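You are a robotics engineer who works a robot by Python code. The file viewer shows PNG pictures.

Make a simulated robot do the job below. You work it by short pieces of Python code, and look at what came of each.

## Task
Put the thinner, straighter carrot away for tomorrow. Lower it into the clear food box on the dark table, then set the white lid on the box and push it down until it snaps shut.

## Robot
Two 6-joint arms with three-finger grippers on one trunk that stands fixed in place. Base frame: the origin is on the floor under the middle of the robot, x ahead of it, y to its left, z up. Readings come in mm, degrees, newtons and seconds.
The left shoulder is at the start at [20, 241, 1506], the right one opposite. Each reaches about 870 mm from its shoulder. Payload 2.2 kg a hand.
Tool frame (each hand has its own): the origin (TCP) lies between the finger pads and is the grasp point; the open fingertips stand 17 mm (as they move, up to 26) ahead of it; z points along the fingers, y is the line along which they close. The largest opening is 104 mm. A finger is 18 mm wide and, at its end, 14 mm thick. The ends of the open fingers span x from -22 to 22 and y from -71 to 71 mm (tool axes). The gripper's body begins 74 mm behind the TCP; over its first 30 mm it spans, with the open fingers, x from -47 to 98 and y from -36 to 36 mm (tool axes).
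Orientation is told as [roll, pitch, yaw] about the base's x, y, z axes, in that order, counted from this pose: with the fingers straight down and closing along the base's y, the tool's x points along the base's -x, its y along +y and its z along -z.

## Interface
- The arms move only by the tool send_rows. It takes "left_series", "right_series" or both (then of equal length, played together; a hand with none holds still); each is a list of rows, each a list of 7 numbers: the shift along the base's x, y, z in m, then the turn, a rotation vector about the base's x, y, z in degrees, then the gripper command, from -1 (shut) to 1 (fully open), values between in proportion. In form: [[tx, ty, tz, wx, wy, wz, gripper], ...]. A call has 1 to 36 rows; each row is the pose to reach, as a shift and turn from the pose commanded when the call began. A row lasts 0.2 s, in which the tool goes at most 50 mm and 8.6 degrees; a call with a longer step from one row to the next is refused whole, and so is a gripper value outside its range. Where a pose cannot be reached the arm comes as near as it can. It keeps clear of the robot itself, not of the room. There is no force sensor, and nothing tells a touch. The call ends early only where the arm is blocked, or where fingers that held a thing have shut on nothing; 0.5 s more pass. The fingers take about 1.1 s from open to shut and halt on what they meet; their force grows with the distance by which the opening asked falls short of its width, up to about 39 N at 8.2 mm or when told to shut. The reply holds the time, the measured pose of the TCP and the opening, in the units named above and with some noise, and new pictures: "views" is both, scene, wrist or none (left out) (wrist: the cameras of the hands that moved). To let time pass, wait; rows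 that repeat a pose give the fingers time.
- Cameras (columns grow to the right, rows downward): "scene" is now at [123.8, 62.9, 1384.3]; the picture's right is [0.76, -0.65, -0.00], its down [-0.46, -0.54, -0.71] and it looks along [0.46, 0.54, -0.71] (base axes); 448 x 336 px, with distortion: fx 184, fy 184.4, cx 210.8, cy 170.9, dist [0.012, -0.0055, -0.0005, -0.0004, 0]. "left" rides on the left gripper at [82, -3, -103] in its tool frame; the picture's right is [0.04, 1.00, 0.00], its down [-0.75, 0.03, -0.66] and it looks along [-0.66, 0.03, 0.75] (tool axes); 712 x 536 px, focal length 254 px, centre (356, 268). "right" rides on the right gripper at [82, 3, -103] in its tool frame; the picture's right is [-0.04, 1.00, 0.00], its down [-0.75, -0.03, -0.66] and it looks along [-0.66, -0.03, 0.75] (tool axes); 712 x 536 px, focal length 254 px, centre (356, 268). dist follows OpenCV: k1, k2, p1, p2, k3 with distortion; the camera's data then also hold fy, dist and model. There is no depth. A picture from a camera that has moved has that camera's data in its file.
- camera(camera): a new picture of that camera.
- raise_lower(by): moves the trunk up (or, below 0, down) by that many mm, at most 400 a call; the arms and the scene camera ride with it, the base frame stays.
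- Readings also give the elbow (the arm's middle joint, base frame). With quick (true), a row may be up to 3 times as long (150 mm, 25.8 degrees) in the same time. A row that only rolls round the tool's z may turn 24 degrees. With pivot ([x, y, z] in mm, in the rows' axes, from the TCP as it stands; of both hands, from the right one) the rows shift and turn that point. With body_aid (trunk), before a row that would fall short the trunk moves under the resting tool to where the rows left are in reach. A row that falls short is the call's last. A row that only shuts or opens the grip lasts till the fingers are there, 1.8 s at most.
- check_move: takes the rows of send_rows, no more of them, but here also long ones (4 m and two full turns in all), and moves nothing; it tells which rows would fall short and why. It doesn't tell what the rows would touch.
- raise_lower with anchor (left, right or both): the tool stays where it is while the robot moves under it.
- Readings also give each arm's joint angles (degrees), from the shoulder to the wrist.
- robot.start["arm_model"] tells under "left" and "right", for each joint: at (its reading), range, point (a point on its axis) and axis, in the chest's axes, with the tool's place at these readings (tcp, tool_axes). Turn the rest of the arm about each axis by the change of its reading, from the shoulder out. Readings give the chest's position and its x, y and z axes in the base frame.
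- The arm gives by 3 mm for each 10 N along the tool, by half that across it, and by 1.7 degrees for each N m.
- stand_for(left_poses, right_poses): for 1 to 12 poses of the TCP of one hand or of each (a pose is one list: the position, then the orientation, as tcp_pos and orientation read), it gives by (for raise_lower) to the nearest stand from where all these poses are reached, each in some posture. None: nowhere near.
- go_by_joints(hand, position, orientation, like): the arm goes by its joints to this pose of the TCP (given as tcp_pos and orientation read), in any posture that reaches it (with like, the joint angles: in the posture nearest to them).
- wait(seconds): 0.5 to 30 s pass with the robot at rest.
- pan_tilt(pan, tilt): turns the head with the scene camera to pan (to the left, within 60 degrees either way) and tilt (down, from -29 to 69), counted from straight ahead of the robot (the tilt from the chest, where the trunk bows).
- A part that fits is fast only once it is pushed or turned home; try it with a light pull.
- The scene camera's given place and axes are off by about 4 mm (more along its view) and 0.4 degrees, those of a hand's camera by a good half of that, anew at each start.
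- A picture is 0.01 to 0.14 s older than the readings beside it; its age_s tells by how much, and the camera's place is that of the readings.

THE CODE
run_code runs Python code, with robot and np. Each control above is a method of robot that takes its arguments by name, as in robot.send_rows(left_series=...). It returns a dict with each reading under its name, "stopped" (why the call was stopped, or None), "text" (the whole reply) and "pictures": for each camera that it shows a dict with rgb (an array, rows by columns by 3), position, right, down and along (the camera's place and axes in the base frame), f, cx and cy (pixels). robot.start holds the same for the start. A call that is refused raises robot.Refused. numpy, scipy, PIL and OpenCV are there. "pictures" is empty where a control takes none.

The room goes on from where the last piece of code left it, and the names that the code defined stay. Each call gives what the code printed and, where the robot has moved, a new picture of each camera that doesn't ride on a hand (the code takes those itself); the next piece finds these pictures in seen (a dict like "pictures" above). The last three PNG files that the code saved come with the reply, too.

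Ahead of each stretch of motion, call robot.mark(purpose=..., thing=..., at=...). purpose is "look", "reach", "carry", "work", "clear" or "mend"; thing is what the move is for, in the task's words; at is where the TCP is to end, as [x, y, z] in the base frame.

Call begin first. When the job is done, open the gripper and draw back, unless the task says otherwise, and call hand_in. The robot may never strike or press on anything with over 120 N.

Request:
begin()

```text
The code runs in /workdir/runs/start0.
t: 0.0
left_tcp_pos: [406.4, 500.7, 1110.4]
left_orientation: [0.0, 0.0, -0.1]
left_grip_width: 104.1
left_joint angles: [10.0, 46.2, 0.0, 92.8, 46.6, -101.9, 2.1]
left_elbow: [92.5, 490.4, 1277.4]
right_tcp_pos: [515.9, -241.0, 1115.9]
right_orientation: [0.0, 0.0, 0.0]
right_grip_width: 103.9
right_joint angles: [29.4, 0.0, 0.0, 85.7, 0.0, -115.1, 0.0]
right_elbow: [214.9, -241.5, 1221.9]
trunk travel left (down, up): [-698.0, 44.0]
chest position: [0.5, -0.0, 1506.4]
chest axes: [[1.0, 0.0, -0.0008], [0.0, 1.0, -0.0002], [0.0008, 0.0002, 1.0]]
head pan, tilt: [49.6, 44.9]
at 0 s; pictures: scene
```

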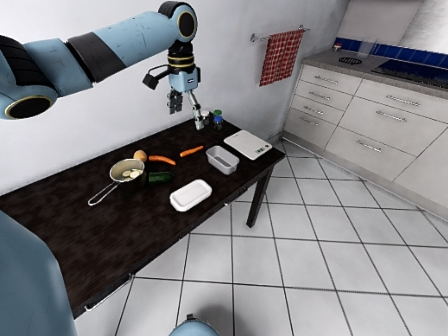

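```python
from PIL import Image
import json
print(robot.start.keys())
for k,v in robot.start.items():
    if k not in('pictures','text'): print(k,v)
def save(p,name,scale=1,crop=None):
    im=Image.fromarray(p['rgb'].astype('uint8'))
    if crop: im=im.crop(crop)
    if scale!=1: im=im.resize((int(im.width*scale),int(im.height*scale)),Image.BICUBIC)
    im.save(name)
S0=robot.camera(camera='scene')['pictures']['scene']
L0=robot.camera(camera='left')['pictures']['left']
R0=robot.camera(camera='right')['pictures']['right']
for p in (S0,L0,R0): print({k:v for k,v in p.items() if k!='rgb'})
save(S0,'s.png',5,(80,90,300,240)); save(L0,'l.png',2); save(R0,'r.png',1.5)
```

```text
dict_keys(['stopped', 'text', 't', 'left_tcp_pos', 'left_orientation', 'left_grip_width', 'left_joint angles', 'left_elbow', 'right_tcp_pos', 'right_orientation', 'right_grip_width', 'right_joint angles', 'right_elbow', 'trunk travel left (down, up)', 'chest position', 'chest axes', 'head pan, tilt', 'pictures', 'arm_model'])
stopped None
t 0.0
left_tcp_pos [406.4, 500.7, 1110.4]
left_orientation [0.0, 0.0, -0.1]
left_grip_width 104.1
left_joint angles [10.0, 46.2, 0.0, 92.8, 46.6, -101.9, 2.1]
left_elbow [92.5, 490.4, 1277.4]
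right_tcp_pos [515.9, -241.0, 1115.9]
right_orientation [0.0, 0.0, 0.0]
right_grip_width 103.9
right_joint angles [29.4, 0.0, 0.0, 85.7, 0.0, -115.1, 0.0]
right_elbow [214.9, -241.5, 1221.9]
trunk travel left (down, up) [-698.0, 44.0]
chest position [0.5, -0.0, 1506.4]
chest axes [[1.0, 0.0, -0.0008], [0.0, 1.0, -0.0002], [0.0008, 0.0002, 1.0]]
head pan, tilt [49.6, 44.9]
arm_model {'left': {'at': [9.98, 46.23, 0.0, 92.8, 46.62, -101.89, 2.07], 'range': [[-66.0, 170.0], [-23.0, 147.0], [0.0, 0.0], [2.0, 144.0], [-164.0, 164.0], [-115.0, 115.0], [-172.0, 172.0]], 'point': [[19.5, 170.0, 0.3], [19.5, 241.0, 0.3], [31.8, 315.3, -69.8], [90.7, 488.8, -228.2], [194.9, 507.2, -227.7], [405.5, 499.6, -183.1], [405.6, 499.6, -238.1]], 'axis': [[0.0, -1.0, -0.0002], [0.9848, 0.0, 0.1737], [0.0, 0.0, 0.0], [0.1254, -0.6917, -0.7113], [-0.9777, 0.0354, -0.2068], [-0.0361, -0.9993, -0.0002], [-0.0009, -0.0002, 1.0]], 'slides': [False, False, False, False, False, False, False], 'tcp': [405.7, 499.6, -395.3], 'tool_axes': [[-1.0, 0.0, -0.0009], [0.0, 1.0, 0.0002], [0.0009, 0.0002, -1.0]]}, 'right': {'at': [29.43, 0.0, 0.0, 85.72, 0.0, -115.12, 0.0], 'range': [[-66.0, 170.0], [-23.0, 147.0], [0.0, 0.0], [2.0, 144.0], [-164.0, 164.0], [-115.0, 115.0], [-172.0, 172.0]], 'point': [[19.5, -170.4, 0.2], [19.5, -241.4, 0.2], [70.1, -241.4, -89.4], [214.7, -241.4, -283.7], [319.4, -241.4, -268.1], [514.4, -241.4, -176.4], [514.4, -241.4, -231.4]], 'axis': [[0.0, -1.0, -0.0002], [-0.8708, 0.0001, -0.4917], [0.0, 0.0, 0.0], [0.0, -1.0, -0.0002], [0.905, -0.0001, 0.4254], [0.0, -1.0, -0.0001], [0.0009, 0.0001, -1.0]], 'slides': [False, False, False, False, False, False, False], 'tcp': [514.6, -241.4, -388.6], 'tool_axes': [[-1.0, 0.0001, -0.0009], [0.0001, 1.0, 0.0001], [0.0009, 0.0001, -1.0]]}}
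{'position': array([ 123.8,   62.9, 1384.3]), 'right': array([ 7.610e-01, -6.488e-01, -2.000e-04]), 'down': array([-0.4583, -0.5374, -0.7079]), 'along': array([ 0.4592,  0.5388, -0.7063]), 'f': 184.0, 'cx': 210.8, 'cy': 170.9, 'fy': 184.4, 'dist': array([ 0.012 , -0.0055, -0.0005, -0.0004,  0.    ]), 'model': 'radial', 'age_s': 0.019}
{'position': array([ 326. ,  496.5, 1213.7]), 'right': array([-4.150e-02,  9.991e-01,  3.000e-04]), 'down': array([0.7541, 0.0311, 0.656 ]), 'along': array([ 0.6555,  0.0274, -0.7548]), 'f': 254.3, 'cx': 356.0, 'cy': 268.0, 'age_s': 0.021}
{'position': array([ 432.7, -239.5, 1221.2]), 'right': array([0.0401, 0.9992, 0.0021]), 'down': array([ 0.7537, -0.0316,  0.6565]), 'along': array([ 0.6561, -0.0248, -0.7544]), 'f': 254.3, 'cx': 356.0, 'cy': 268.0, 'age_s': 0.027}
at 0 s; pictures: s.png, l.png, r.png
```

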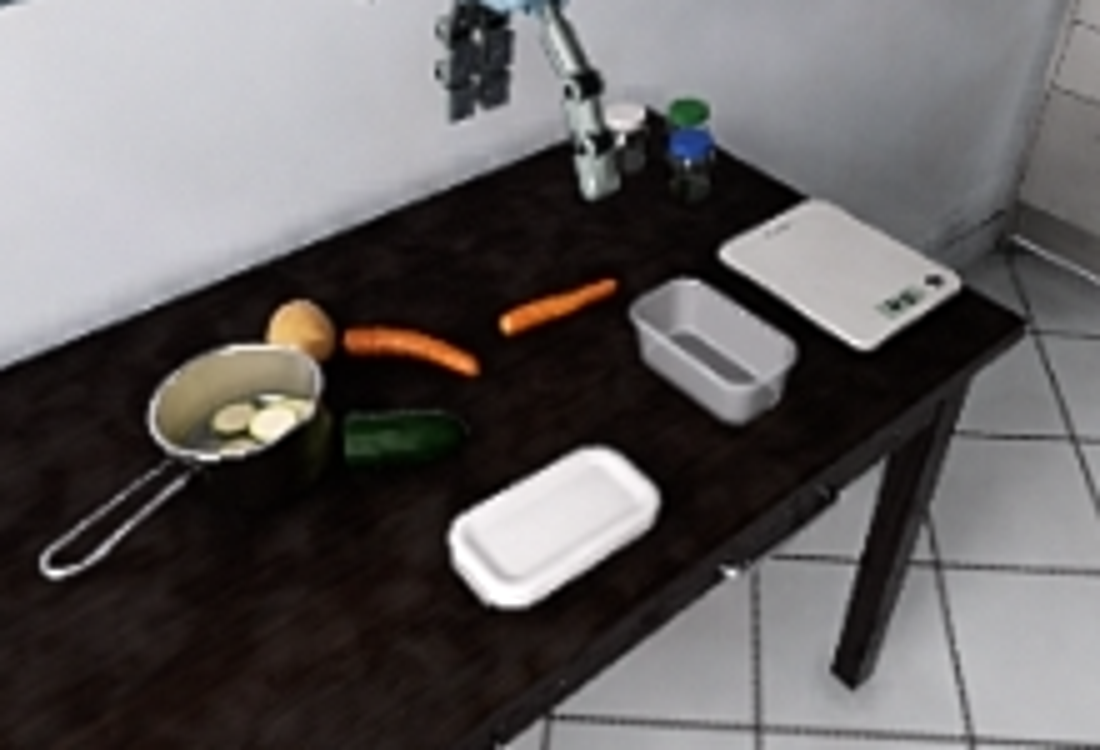

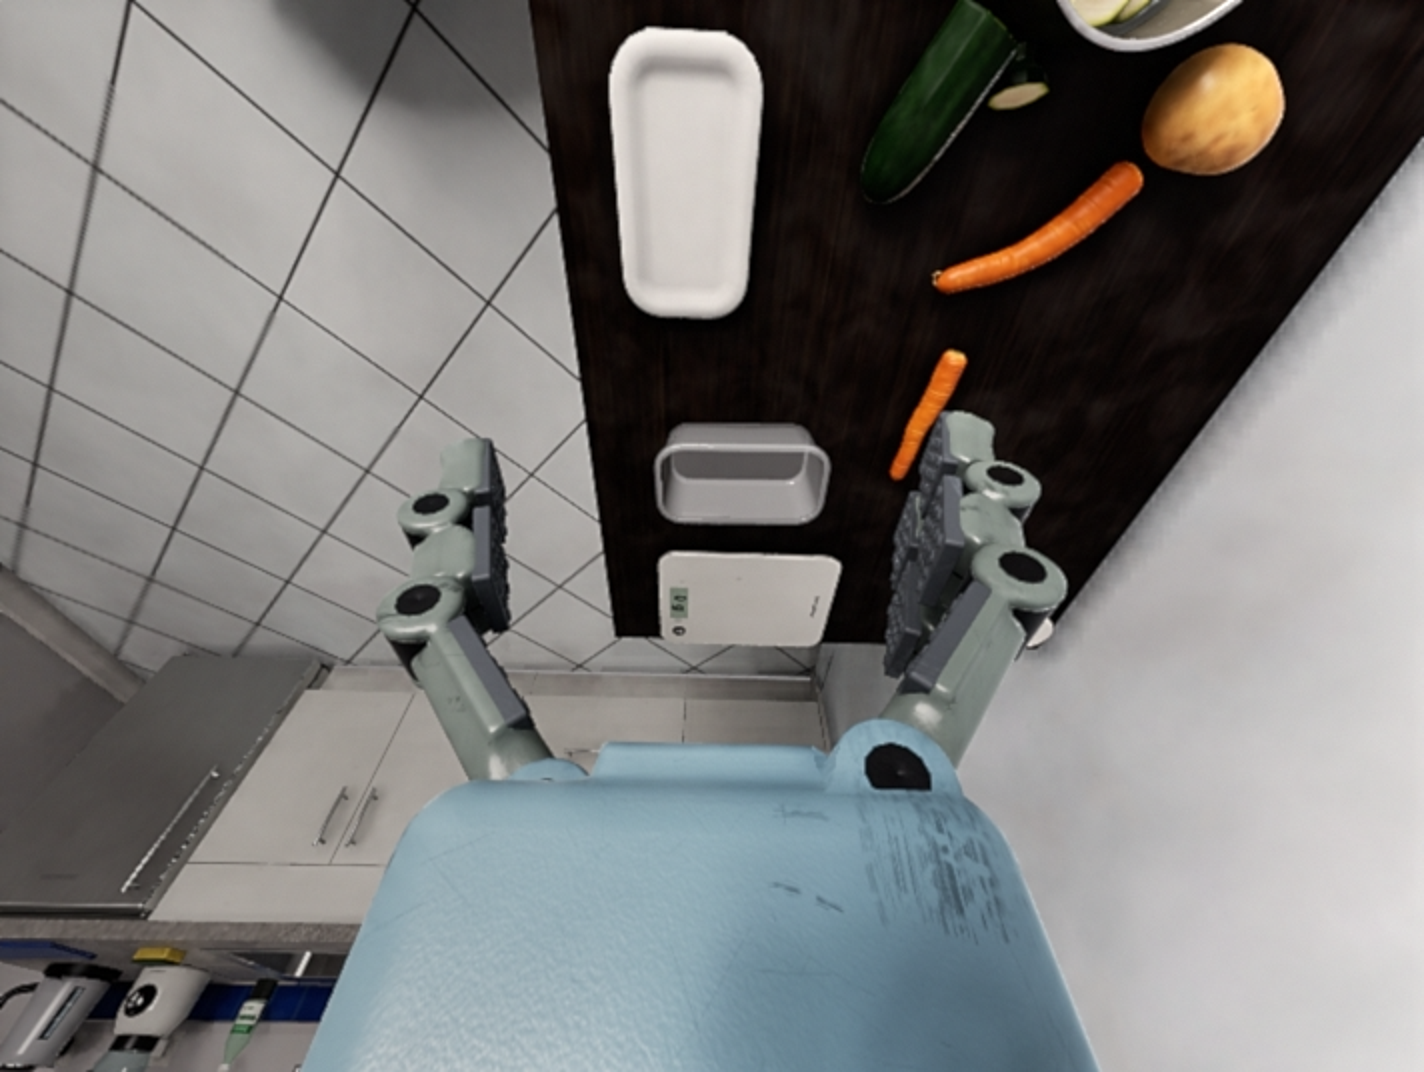

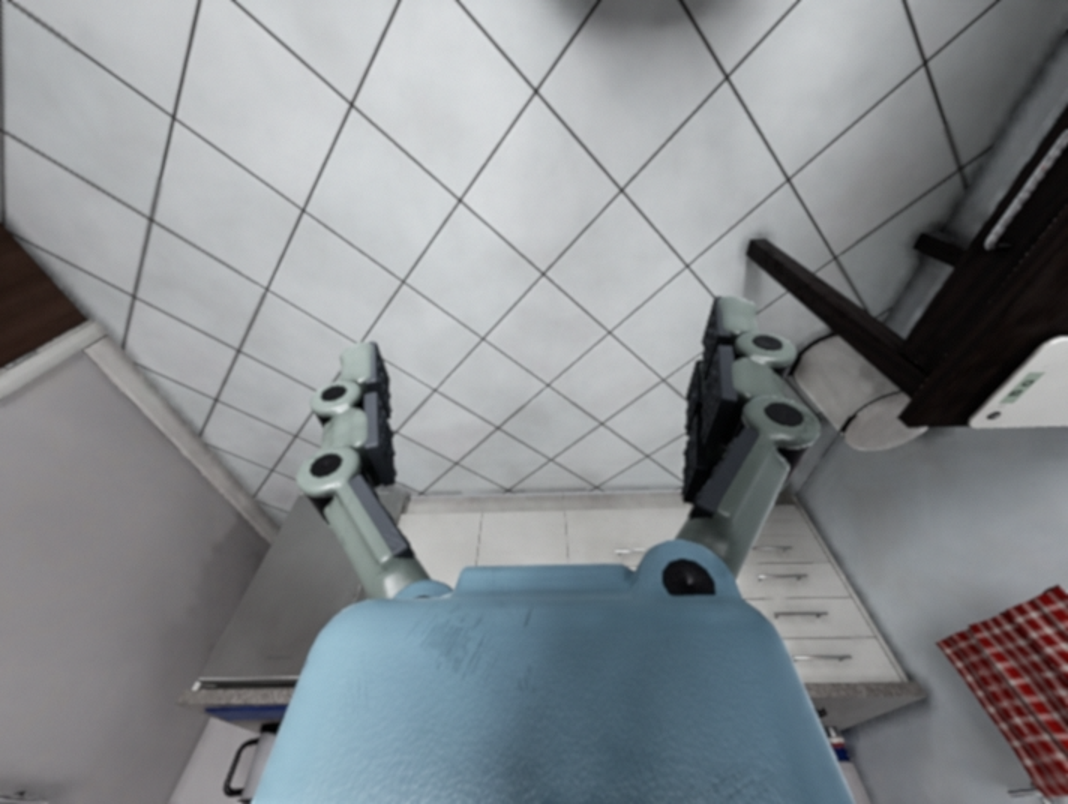

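```python
import cv2
from scipy.spatial.transform import Rotation as Rot
from scipy.optimize import least_squares
def avg(cam,n=6):
    ps=[robot.camera(camera=cam)['pictures'][cam] for _ in range(n)]
    p=dict(ps[0]); p['rgb']=np.mean([q['rgb'].astype(float) for q in ps],0)
    for k in('position','right','down','along'): p[k]=np.mean([q[k] for q in ps],0)
    return p
def K(p): return np.array([[p['f'],0,p['cx']],[0,p.get('fy',p['f']),p['cy']],[0,0,1.]])
def Rm(p): return np.array([p['right'],p['down'],p['along']])
def ray(p,uv):
    uv=np.array(uv,float).reshape(-1,1,2)
    n=cv2.undistortPoints(uv,K(p),np.array(p.get('dist',np.zeros(5)),float)).reshape(-1,2)
    d=np.c_[n,np.ones(len(n))]@Rm(p)
    d/=np.linalg.norm(d,axis=1)[:,None]
    return d[0] if len(d)==1 else d
def proj(p,X):
    X=np.array(X,float).reshape(-1,3)
    c=(X-p['position'])@Rm(p).T
    uv,_=cv2.projectPoints(c,np.zeros(3),np.zeros(3),K(p),np.array(p.get('dist',np.zeros(5)),float))
    return uv.reshape(-1,2)
def onz(p,uv,z):
    d=np.atleast_2d(ray(p,uv)); o=np.array(p['position'])
    r=o+d*((z-o[2])/d[:,2])[:,None]
    return r[0] if len(r)==1 else r
def tri(*obs):
    A=np.zeros((3,3));b=np.zeros(3);Ms=[]
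    for p,uv in obs:
        d=ray(p,uv);M=np.eye(3)-np.outer(d,d);A+=M;b+=M@p['position'];Ms.append((M,p['position']))
    X=np.linalg.solve(A,b)
    return X.round(1),[round(float(np.linalg.norm(M@(X-o))),1) for M,o in Ms]
from PIL import ImageDraw
def view(p,name,crop,scale,gamma=1.0,lines=(),grid=10):
    a=(255*(np.clip(p['rgb'],0,255)/255.)**gamma).astype('uint8')
    im=Image.fromarray(a).crop(crop); im=im.resize((int(im.width*scale),int(im.height*scale)),Image.BICUBIC)
    d=ImageDraw.Draw(im)
    T=lambda u,v:((u+.5-crop[0])*scale,(v+.5-crop[1])*scale)
    if grid:
        for u in range(-(-crop[0]//grid)*grid,crop[2],grid):
            x=T(u,0)[0]; d.line([(x,0),(x,8)],fill=(0,255,255)); d.text((x+2,8),str(u),fill=(0,255,255))
        for v in range(-(-crop[1]//grid)*grid,crop[3],grid):
            y=T(0,v)[1]; d.line([(0,y),(8,y)],fill=(0,255,255)); d.text((10,y-4),str(v),fill=(0,255,255))
    for X,col in lines:
        uv=proj(p,X); pts=[T(*q) for q in uv]
        if len(pts)>1: d.line(pts,fill=col,width=1)
        else: d.ellipse([pts[0][0]-3,pts[0][1]-3,pts[0][0]+3,pts[0][1]+3],outline=col)
    im.save(name)
S0=avg('scene');L0=avg('left')
view(S0,'s.png',(160,135,250,220),12,0.8)
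view(L0,'l.png',(310,160,500,290),7,0.8)
view(L0,'l2.png',(270,0,420,175),6,1.6)
```

```text
at 0 s; pictures: s.png, l.png, l2.png
```

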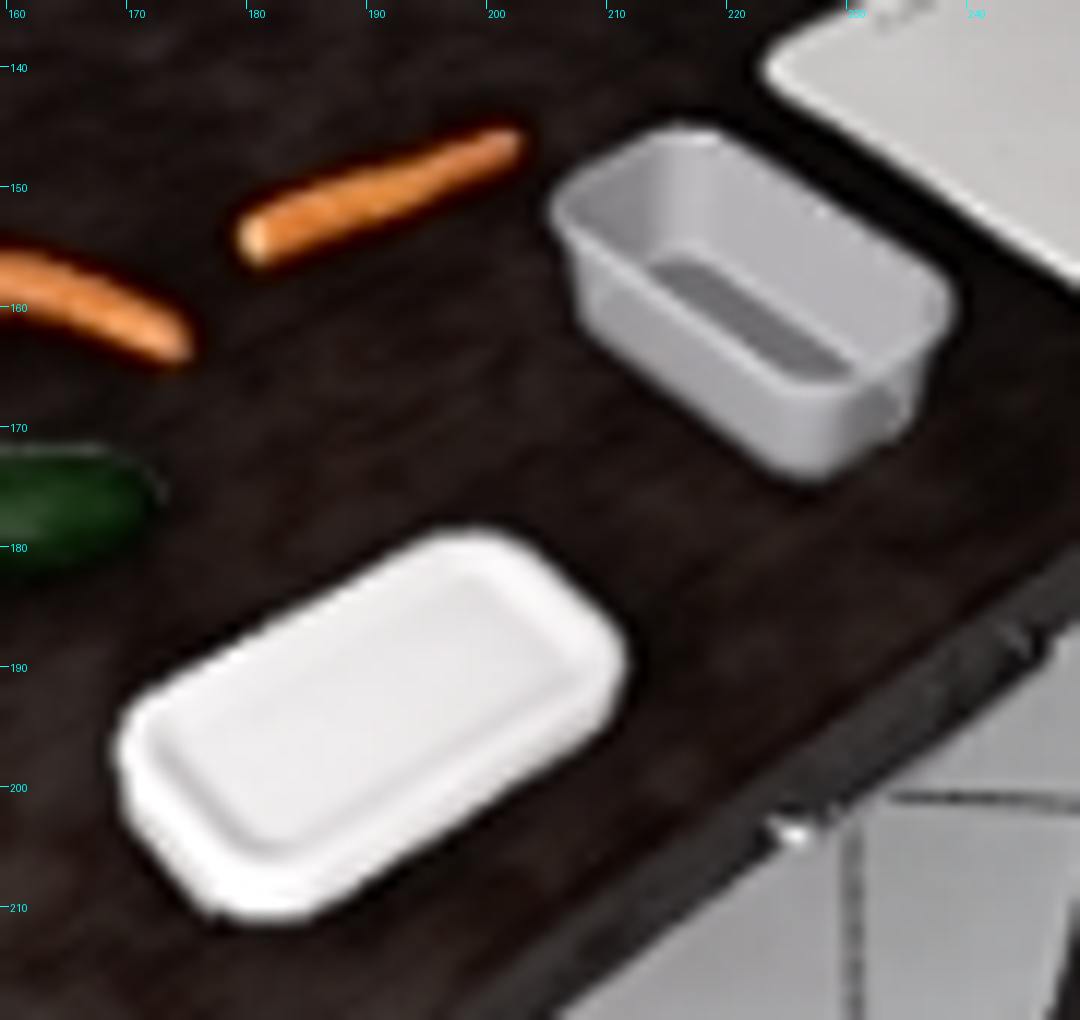

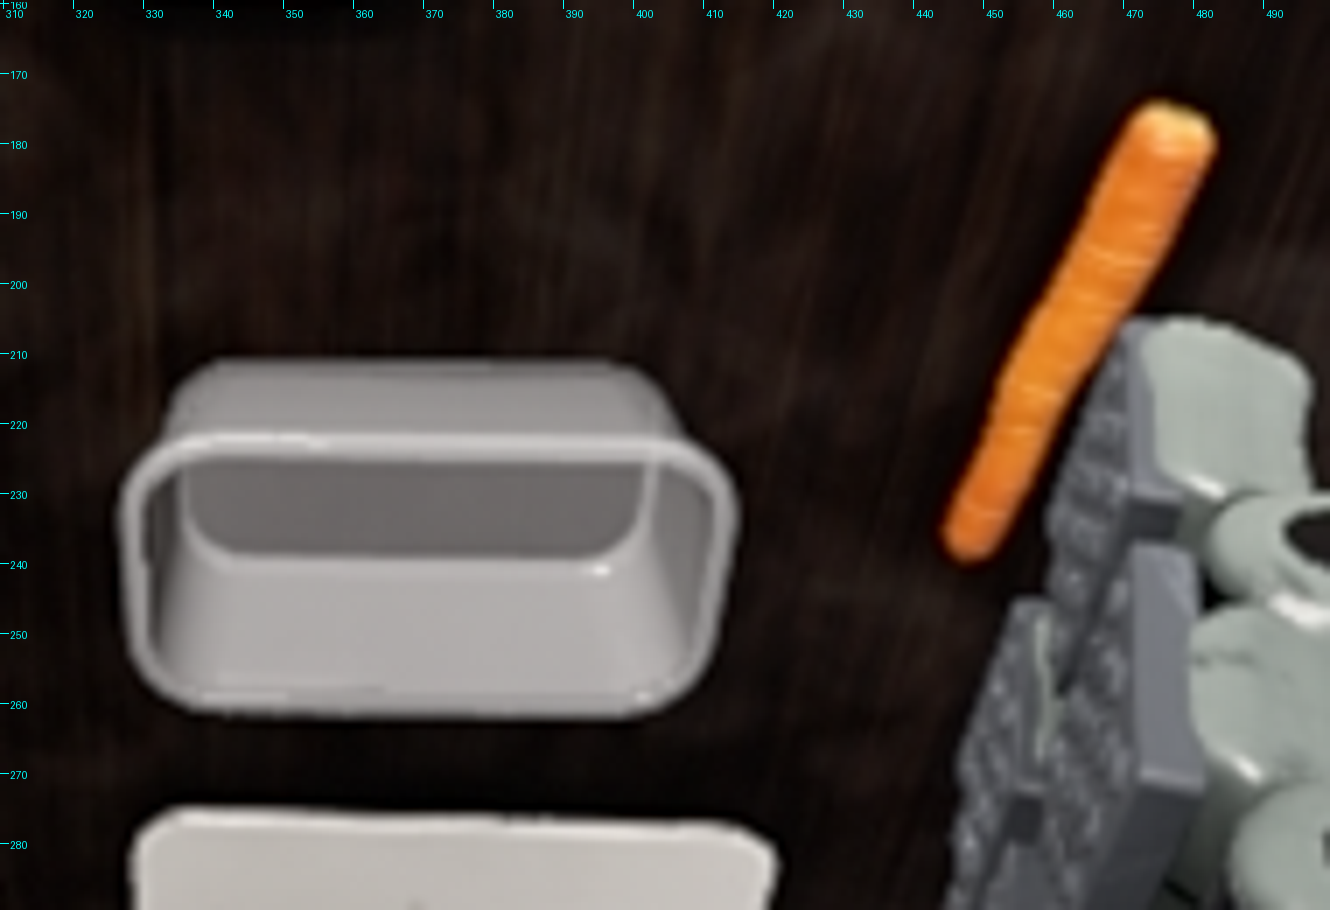

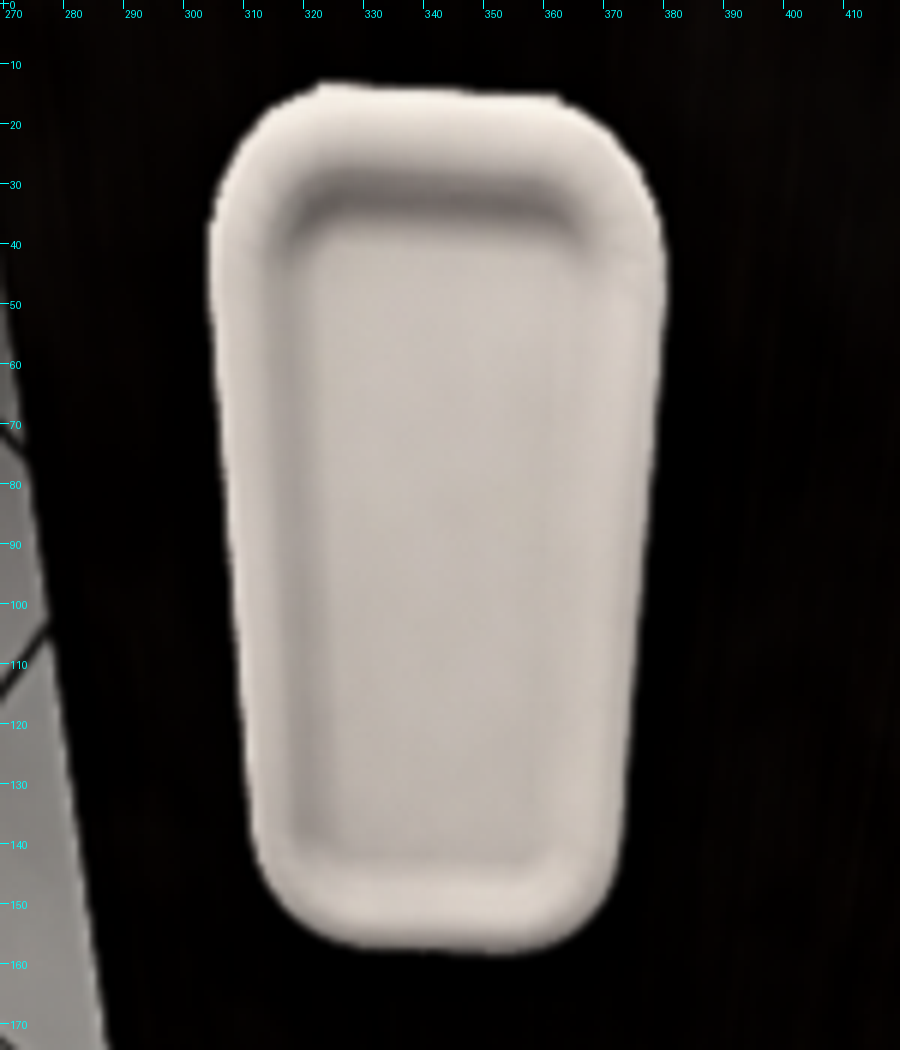

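```python
print('carrot thick',tri((S0,(180.7,154.4)),(L0,(477,178))))
print('carrot tip',tri((S0,(202,146.2)),(L0,(447.8,236.5))))
print('bent tip',tri((S0,(174.5,163.5)),(L0,(470,141))))
print('table corner',tri((S0,(285.5,154)),(L0,(307.5,317.5)),(R0,(600,278))))
print('table corner',tri((S0,(285.5,154)),(L0,(307.5,317.5))))
print('scale button',tri((S0,(266.3,145.8)),(L0,(339,314.5)),(R0,(662,276.5))))
def rrect(cx,cy,z,L,W,r,yaw,n=12):
    pts=[]
    for (sx,sy,a0) in((1,1,0),(-1,1,90),(-1,-1,180),(1,-1,270)):
        for a in np.radians(np.linspace(a0,a0+90,n)):
            pts.append((sx*(L/2-r)+r*np.cos(a),sy*(W/2-r)+r*np.sin(a)))
    pts.append(pts[0]);pts=np.array(pts);c,s=np.cos(np.radians(yaw)),np.sin(np.radians(yaw))
    return np.c_[cx+c*pts[:,0]-s*pts[:,1],cy+s*pts[:,0]+c*pts[:,1],np.full(len(pts),z)]
def pdist(poly,q):
    a=poly[:-1];b=poly[1:];ab=b-a
    t=np.clip(((q[:,None]-a)*ab).sum(2)/((ab*ab).sum(1)+1e-12),0,1)
    d=np.linalg.norm(q[:,None]-(a+t[...,None]*ab),axis=2).min(1)
    s=np.array([cv2.pointPolygonTest(poly.astype('float32'),(float(x),float(y)),False) for x,y in q])
    return d*np.where(s>0,-1,1)
cS=lambda l:np.array(l)/12+np.array([160,135])-.5
cL=lambda l:np.array(l)/7+np.array([310,160])-.5
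bS=cS([(549,210),(570,178),(620,150),(690,124),(740,140),(830,200),(930,265),(957,305),(935,338),(880,372),(810,396),(760,378),(680,322),(590,258)])
bL=cL([(118,520),(130,472),(175,440),(250,431),(450,433),(640,436),(700,453),(738,515),(727,600),(712,665),(680,703),(620,719),(420,717),(230,715),(165,700),(133,660),(123,590)])
f=lambda x:np.r_[pdist(proj(S0,rrect(*x)),bS),pdist(proj(L0,rrect(*x)),bL)]
r=least_squares(f,[600,530,850,160,90,20,90]);print(r.x.round(1),np.abs(r.fun).max());box0=r.x
lS=cS([(113,750),(135,700),(260,625),(410,540),(480,528),(530,552),(600,615),(628,665),(605,715),(470,805),(330,893),(260,910),(200,890),(130,815)])
lL=np.array([(210,240),(225,165),(280,105),(440,92),(600,120),(655,195),(667,270),(645,560),(622,840),(590,920),(510,954),(370,950),(290,915),(253,840),(232,560)])/6+[270,0]-np.array(.5)
f=lambda x:np.r_[pdist(proj(S0,rrect(*x)),lS),pdist(proj(L0,rrect(*x)),lL)]
r=least_squares(f,[400,480,800,170,95,20,0]);print(r.x.round(1),np.abs(r.fun).max());lid0=r.x
view(S0,'s.png',(200,100,300,180),10,0.6)
view(R0,'r.png',(580,200,712,300),8,0.6)
view(L0,'l.png',(290,260,440,340),8,0.6)
```

```text
carrot thick (array([483.2, 714.5, 778.9]), [5.4, 5.4])
carrot tip (array([603.3, 694. , 783.9]), [3.4, 3.4])
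bent tip (array([428.2, 688.8, 766. ]), [5.9, 5.9])
table corner (array([918.7, 380.9, 748.1]), [5.3, 5.4, 10.5])
table corner (array([918.1, 381.7, 755. ]), [0.2, 0.2])
scale button (array([873.2, 475. , 777.6]), [3.2, 1.6, 2.4])
[602.5 535.3 821.8 162.9  93.   26.5  91.4] 1.4805634072276674
[3.812e+02 4.797e+02 7.711e+02 1.710e+02 1.000e+02 2.990e+01 1.000e-01] 3.3722265404729135
at 0 s; pictures: s.png, r.png, l.png
```

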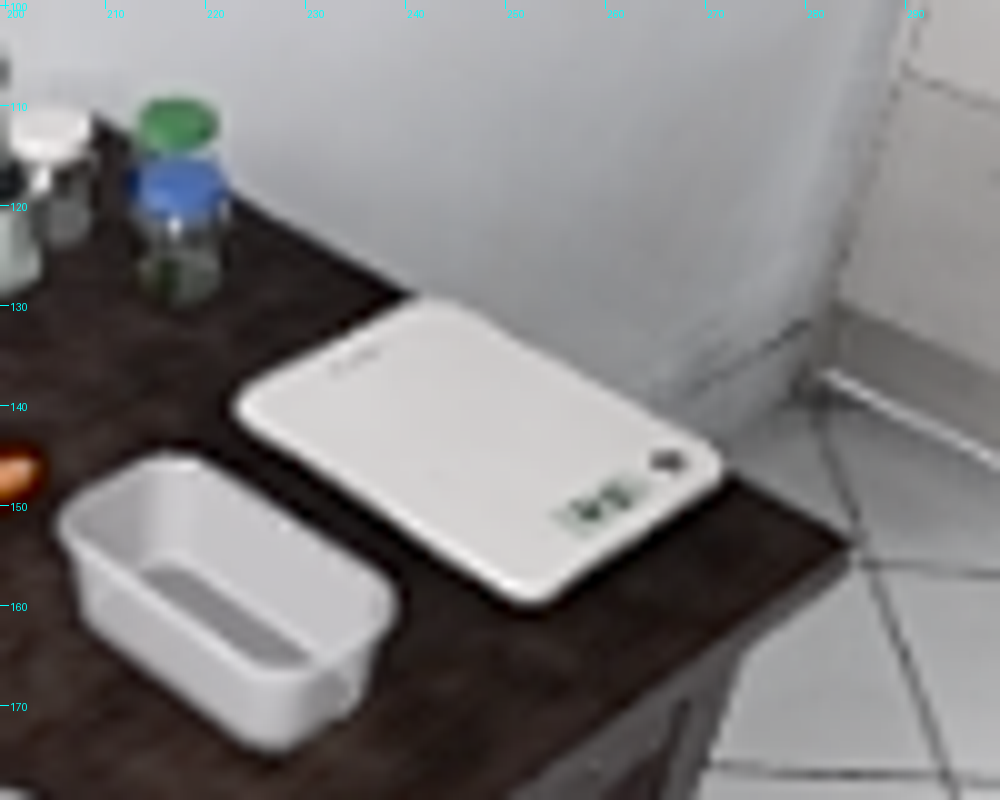

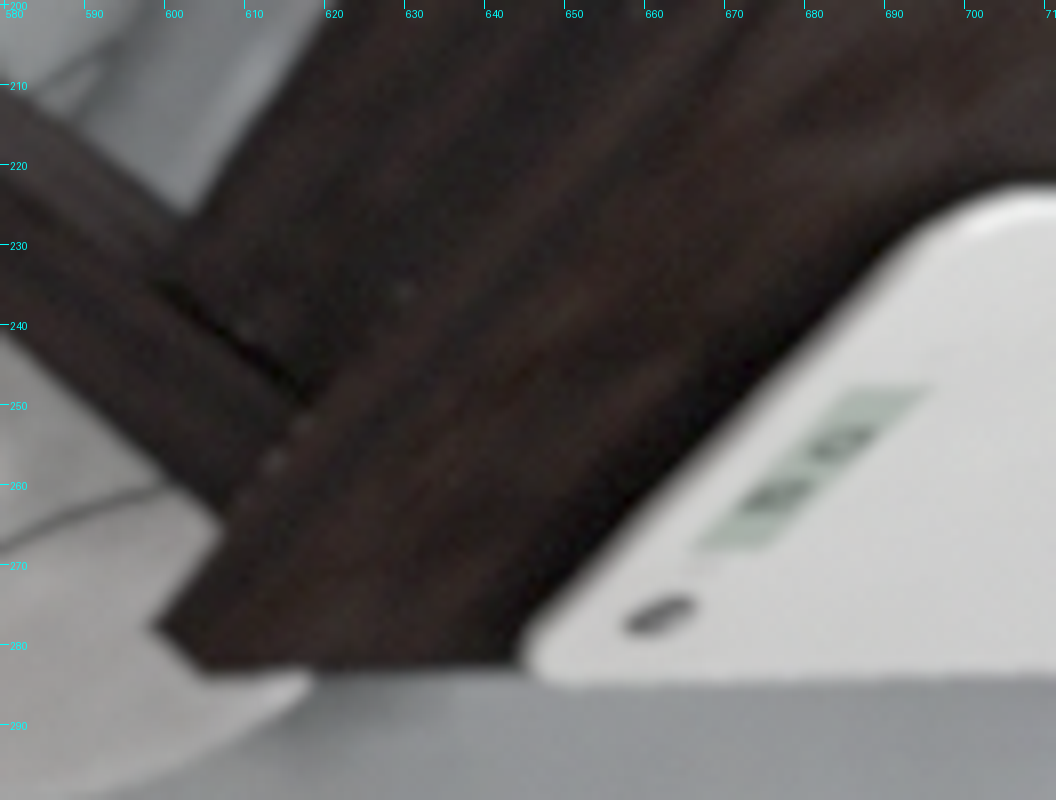

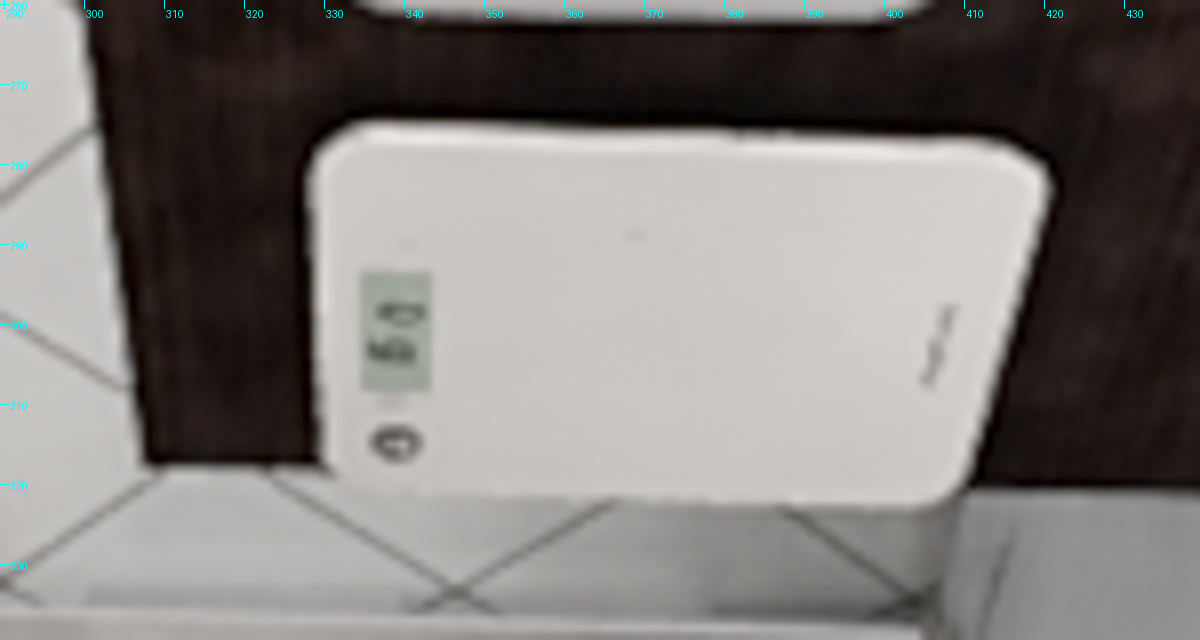

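```python
np.set_printoptions(suppress=True,precision=2,linewidth=150)
print('table corner',tri((S0,(284.5,153.5)),(L0,(307.5,317.7)),(R0,(604.5,283.7))))
print('edge',onz(L0,[(265,0),(287,170),(307.5,317.7)],760), onz(S0,[(75,305),(180,232)],760))
print('wall',onz(L0,[(711,68),(530,312)],760))
AM=robot.start['arm_model']['left']
R0m=np.diag([-1.,1,-1])
def ori2R(o): return Rot.from_euler('xyz',o,degrees=True).as_matrix()@R0m
def R2ori(R): return Rot.from_matrix(R@R0m.T).as_euler('xyz',degrees=True)
def fk(q,cz):
    R=np.eye(3);t=np.zeros(3);pts=[]
    for i in range(7):
        p=np.array(AM['point'][i]);a=np.array(AM['axis'][i]);pts.append(R@p+t)
        if i==2: continue
        Ri=Rot.from_rotvec(a/np.linalg.norm(a)*np.radians(q[i]-AM['at'][i])).as_matrix()
        t=t+R@(p-Ri@p);R=R@Ri
    o=np.array([.5,0,cz])
    return R@np.array(AM['tcp'])+t+o,R@np.array(AM['tool_axes']).T,np.array(pts)+o
idx=[0,1,3,4,5,6]
def ik(P,R,cz,q0=None):
    q0=np.array(AM['at'] if q0 is None else q0,float);rg=np.array(AM['range'])[idx]
    def f(x):
        q=np.zeros(7);q[idx]=x;p,r,_=fk(q,cz)
        return np.r_[p-P,300*Rot.from_matrix(r@R.T).as_rotvec()]
    s=least_squares(f,np.clip(q0[idx],rg[:,0]+.01,rg[:,1]-.01),bounds=(rg[:,0],rg[:,1]));q=np.zeros(7);q[idx]=s.x
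    return q,np.linalg.norm(s.fun),fk(q,cz)[2][3]
for cz in(1150,1100,1050,1000):
    print('cz',cz)
    for nm,P,o in[('carrot',[540,708,775],[8,-15,-10]),('carrot',[540,708,775],[0,-25,-10]),('carrot hi',[540,708,860],[8,-15,-10]),('box',[602,535,780],[0,-15,91]),('lid',[381,480,775],[0,0,0]),('lidbox',[602,535,830],[0,0,91]),('lidbox',[602,535,830],[0,0,-89])]:
        q,e,el=ik(np.array(P),ori2R(o),cz,[60,40,0,50,30,-100,0]);print(nm,o,q.round(0),round(e,1),el.round(0))
print(robot.stand_for(left_poses=[[602,535,830,0,0,91],[381,480,775,0,0,0]])['text'])
print(robot.stand_for(left_poses=[[540,708,775,8,-15,-10],[602,535,780,0,-15,91]])['text'])
```

```text
table corner (array([917.3, 383.7, 755.9]), [3.4, 1.9, 1.9])
edge [[286.98 382.66 760.  ]
 [495.36 381.39 760.  ]
 [913.02 382.78 760.  ]] [[-96.57 383.6  760.  ]
 [243.51 374.44 760.  ]]
wall [[ 327.6   995.69  760.  ]
 [ 862.14 1003.49  760.  ]]
cz 1150
carrot [8, -15, -10] [ 63.  42.   0.  11.  26. -65. -54.] 2.2 [ 259.  473. 1061.]
carrot [0, -25, -10] [ 60.  46.   0.  11.  44. -65. -63.] 8.6 [ 241.  488. 1056.]
carrot hi [8, -15, -10] [ 56.  46.   0.  34.  29. -83. -46.] 0.0 [ 235.  488. 1043.]
box [0, -15, 91] [ 58.  22.   0.  32.  -3. -87.  72.] 0.0 [ 305.  372. 1007.]
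lid [0, 0, 0] [   5.   51.    0.  102.   53. -102.   10.] 0.0 [ 68. 509. 939.]
lidbox [0, 0, 91] [ 69.  27.   0.  19.   9. -90.  66.] 0.0 [ 317.  396. 1070.]
lidbox [0, 0, -89] [  69.   27.    0.   19.    9.  -90. -114.] 0.0 [ 317.  396. 1070.]
cz 1100
carrot [8, -15, -10] [ 56.  45.   0.  29.  29. -77. -48.] 0.0 [239. 483. 989.]
carrot [0, -25, -10] [ 60.  48.   0.  19.  43. -73. -58.] 0.0 [ 235.  495. 1010.]
carrot hi [8, -15, -10] [ 59.  47.   0.  38.  28. -89. -45.] 0.0 [ 237.  492. 1008.]
box [0, -15, 91] [ 58.  23.   0.  40.  -2. -96.  71.] 0.0 [303. 377. 958.]
lid [0, 0, 0] [   7.   56.    0.  106.   59. -106.   14.] 0.0 [ 74. 527. 916.]
lidbox [0, 0, 91] [  69.   28.    0.   29.   10. -100.   67.] 0.0 [ 315.  400. 1019.]
lidbox [0, 0, -89] [  69.   28.    0.   29.   10. -100. -113.] 0.0 [ 315.  400. 1019.]
cz 1050
carrot [8, -15, -10] [ 57.  46.   0.  36.  29. -85. -45.] 0.0 [235. 489. 947.]
carrot [0, -25, -10] [ 57.  50.   0.  30.  44. -81. -52.] 0.0 [223. 503. 956.]
carrot hi [8, -15, -10] [ 65.  47.   0.  39.  25. -94. -45.] 0.0 [244. 493. 980.]
box [0, -15, 91] [  60.   24.    0.   45.   -3. -102.   70.] 0.0 [308. 380. 921.]
lid [0, 0, 0] [  12.   61.    0.  108.   65. -110.   17.] 0.0 [ 83. 540. 892.]
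lidbox [0, 0, 91] [  72.   28.    0.   31.    8. -105.   67.] 0.0 [318. 401. 987.]
lidbox [0, 0, -89] [  72.   28.    0.   31.    8. -105. -113.] 0.0 [319. 401. 988.]
cz 1000
carrot [8, -15, -10] [ 61.  47.   0.  39.  27. -91. -45.] 0.0 [239. 493. 914.]
carrot [0, -25, -10] [ 60.  51.   0.  34.  43. -87. -49.] 0.0 [223. 507. 920.]
carrot hi [8, -15, -10] [ 73.  47.   0.  37.  20. -98. -47.] 0.0 [254. 490. 960.]
box [0, -15, 91] [  64.   24.    0.   47.   -4. -107.   68.] 0.0 [315. 382. 892.]
lid [0, 0, 0] [  17.   63.    0.  109.   70. -115.   19.] 0.7 [ 95. 547. 862.]
lidbox [0, 0, 91] [  78.   28.    0.   30.    6. -109.   66.] 0.0 [324. 400. 967.]
lidbox [0, 0, -89] [  78.   28.    0.   30.    6. -109. -114.] 0.0 [324. 400. 967.]
by: -400.0
by: None
at 0 s; pictures: scene
```

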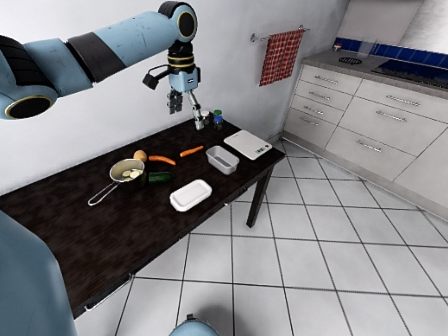

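```python
for ps in ([540,708,775,8,-15,-10],[602,535,780,0,-15,91],[602,535,780,0,0,91],[540,708,775,12,-15,-10],[540,708,775,15,-15,-10],[540,708,775,20,-15,-10],[540,708,775,10,-20,-10],[540,708,775,0,-30,-10],[540,708,775,0,-35,-10],[530,710,775,10,-18,-10],[540,708,775,20,-5,-10],[540,708,775,-10,20,170],[602,535,780,0,20,-89]):
    q,e,el=ik(np.array(ps[:3]),ori2R(ps[3:]),1060,[60,40,0,50,30,-100,0])
    print(ps,robot.stand_for(left_poses=[ps])['text'],q.round(0),round(e,1))
for z in (765,770,775): print(onz(L0,[(477,176),(461,207),(447.5,238.5)],z))
```

```text
[540, 708, 775, 8, -15, -10] by: -600.0 [ 56.  46.   0.  35.  29. -83. -46.] 0.0
[602, 535, 780, 0, -15, 91] by: -400.0 [  60.   24.    0.   44.   -2. -101.   70.] 0.0
[602, 535, 780, 0, 0, 91] by: -600.0 [ 69.  27.   0.  27.  10. -98.  67.] 0.0
[540, 708, 775, 12, -15, -10] by: -600.0 [ 51.  47.   0.  43.  29. -83. -41.] 0.0
[540, 708, 775, 15, -15, -10] by: -600.0 [ 48.  47.   0.  47.  28. -82. -39.] 0.0
[540, 708, 775, 20, -15, -10] by: -600.0 [ 44.  47.   0.  53.  26. -81. -34.] 0.0
[540, 708, 775, 10, -20, -10] by: -600.0 [ 48.  49.   0.  45.  37. -81. -41.] 0.0
[540, 708, 775, 0, -30, -10] by: -600.0 [ 50.  52.   0.  36.  54. -78. -51.] 0.0
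[540, 708, 775, 0, -35, -10] by: -600.0 [ 44.  54.   0.  40.  62. -74. -51.] 0.0
[530, 710, 775, 10, -18, -10] by: -600.0 [ 47.  49.   0.  46.  37. -83. -41.] 0.0
[540, 708, 775, 20, -5, -10] by: -600.0 [ 54.  42.   0.  42.  12. -86. -40.] 0.0
[540, 708, 775, -10, 20, 170] by: -600.0 [ 48.  49.   0.  45.  37. -81. 139.] 0.0
[602, 535, 780, 0, 20, -89] by: -400.0 [  58.   22.    0.   47.   -7. -101. -109.] 0.0
[[490.17 718.83 765.  ]
 [551.07 709.26 765.  ]
 [624.72 703.5  765.  ]]
[[488.34 716.36 770.  ]
 [548.56 706.89 770.  ]
 [621.39 701.2  770.  ]]
[[486.51 713.88 775.  ]
 [546.05 704.52 775.  ]
 [618.06 698.89 775.  ]]
at 0 s; pictures: scene
```

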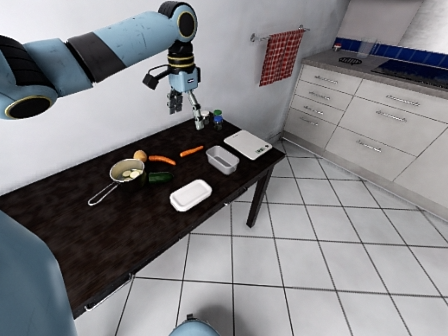

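```python
for cz,P,o in[(1080,[406,500,950],[0,0,0]),(1346,[490,640,920],[8,-14,-7]),(1346,[480,620,950],[8,-14,-7]),(1080,[490,640,920],[8,-14,-7]),(1080,[545,707,850],[8,-14,-7]),(1080,[545,707,778],[8,-14,-7]),(1080,[545,707,778],[8,-10,-7]),(1080,[545,707,778],[10,-10,-7]),(1080,[545,707,778],[6,-15,-7]),(1080,[602,535,860],[0,-10,91]),(1080,[602,535,880],[0,0,91]),(1080,[381,480,860],[0,0,0]),(1080,[381,480,820],[0,0,0]),(1106,[381,480,850],[0,0,0]),(1106,[545,707,778],[9,-13,-7]),(1106,[480,500,860],[0,0,45]),(1106,[602,535,810],[0,0,91]),(1106,[602,590,830],[0,0,91])]:
    q,e,el=ik(np.array(P),ori2R(o),cz,[60,40,0,50,30,-100,0]);print(cz,P,o,q.round(0),round(e,1),el.round(0))
```

```text
1080 [406, 500, 950] [0, 0, 0] [  26.   72.    0.  106.   80. -115.   18.] 35.4 [ 93. 568. 998.]
1346 [490, 640, 920] [8, -14, -7] [ 24.  45.   0.  60.  40. -76. -27.] 0.0 [ 147.  484. 1138.]
1346 [480, 620, 950] [8, -14, -7] [ 19.  48.   0.  71.  43. -80. -20.] 0.0 [ 124.  498. 1141.]
1080 [490, 640, 920] [8, -14, -7] [  44.   55.    0.   75.   43. -109.  -22.] 0.0 [178. 523. 962.]
1080 [545, 707, 850] [8, -14, -7] [ 63.  46.   0.  36.  23. -90. -43.] 0.0 [247. 487. 999.]
1080 [545, 707, 778] [8, -14, -7] [ 59.  44.   0.  29.  25. -80. -44.] 0.0 [246. 481. 980.]
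1080 [545, 707, 778] [8, -10, -7] [ 71.  42.   0.  12.  15. -75. -47.] 0.0 [ 271.  471. 1026.]
1080 [545, 707, 778] [10, -10, -7] [ 63.  42.   0.  25.  18. -80. -44.] 0.0 [259. 472. 991.]
1080 [545, 707, 778] [6, -15, -7] [ 61.  45.   0.  25.  26. -79. -46.] 0.0 [249. 482. 989.]
1080 [602, 535, 860] [0, -10, 91] [  66.   26.    0.   43.    1. -107.   68.] 0.0 [316. 389. 984.]
1080 [602, 535, 880] [0, 0, 91] [  74.   28.    0.   31.    8. -107.   66.] 0.0 [ 321.  401. 1028.]
1080 [381, 480, 860] [0, 0, 0] [  18.   64.    0.  109.   71. -115.   19.] 1.8 [ 95. 549. 946.]
1080 [381, 480, 820] [0, 0, 0] [  13.   62.    0.  108.   67. -111.   17.] 0.0 [ 87. 543. 928.]
1106 [381, 480, 850] [0, 0, 0] [  14.   62.    0.  109.   67. -112.   18.] 0.0 [ 88. 543. 956.]
1106 [545, 707, 778] [9, -13, -7] [ 59.  43.   0.  24.  23. -76. -45.] 0.0 [ 252.  475. 1005.]
1106 [480, 500, 860] [0, 0, 45] [  31.   46.    0.   89.   46. -115.   44.] 33.1 [171. 486. 916.]
1106 [602, 535, 810] [0, 0, 91] [ 68.  27.   0.  25.  10. -96.  66.] 0.0 [ 315.  398. 1022.]
1106 [602, 590, 830] [0, 0, 91] [ 78.  31.   0.  11.   6. -88.  61.] 15.4 [ 314.  417. 1074.]
at 0 s; pictures: none, as the robot has not moved
```

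```python
robot.mark(purpose='reach',thing='thinner, straighter carrot',at=[545,707,780])
r=robot.raise_lower(by=-200);print(r['text'])
S1=avg('scene');L1=avg('left')
view(L1,'l.png',(0,0,712,536),2,0.8,grid=50,lines=[(rrect(*box0),'red'),(rrect(*lid0),'red')])
view(S1,'s.png',(130,90,260,200),9,0.8,lines=[(rrect(*box0),'red'),(rrect(*lid0),'red')])
```

```text
t: 3.0
left_tcp_pos: [406.7, 499.7, 911.1]
left_orientation: [0.0, 0.0, -0.1]
left_grip_width: 104.1
left_joint angles: [10.0, 47.3, 0.0, 93.8, 47.8, -101.4, 2.9]
left_elbow: [89.3, 490.8, 1080.7]
right_tcp_pos: [515.5, -241.9, 913.8]
right_orientation: [0.0, 0.0, 0.0]
right_grip_width: 103.9
right_joint angles: [29.6, 0.0, 0.0, 86.8, 0.0, -115.2, 0.0]
right_elbow: [215.3, -242.0, 1016.3]
trunk travel left (down, up): [-498.0, 244.0]
chest position: [6.0, 0.5, 1306.0]
chest axes: [[0.9998, 0.0, -0.0203], [0.0, 1.0, -0.0001], [0.0203, 0.0001, 0.9998]]
head pan, tilt: [49.6, 44.9]
at 3 s; pictures: scene, l.png, s.png
```

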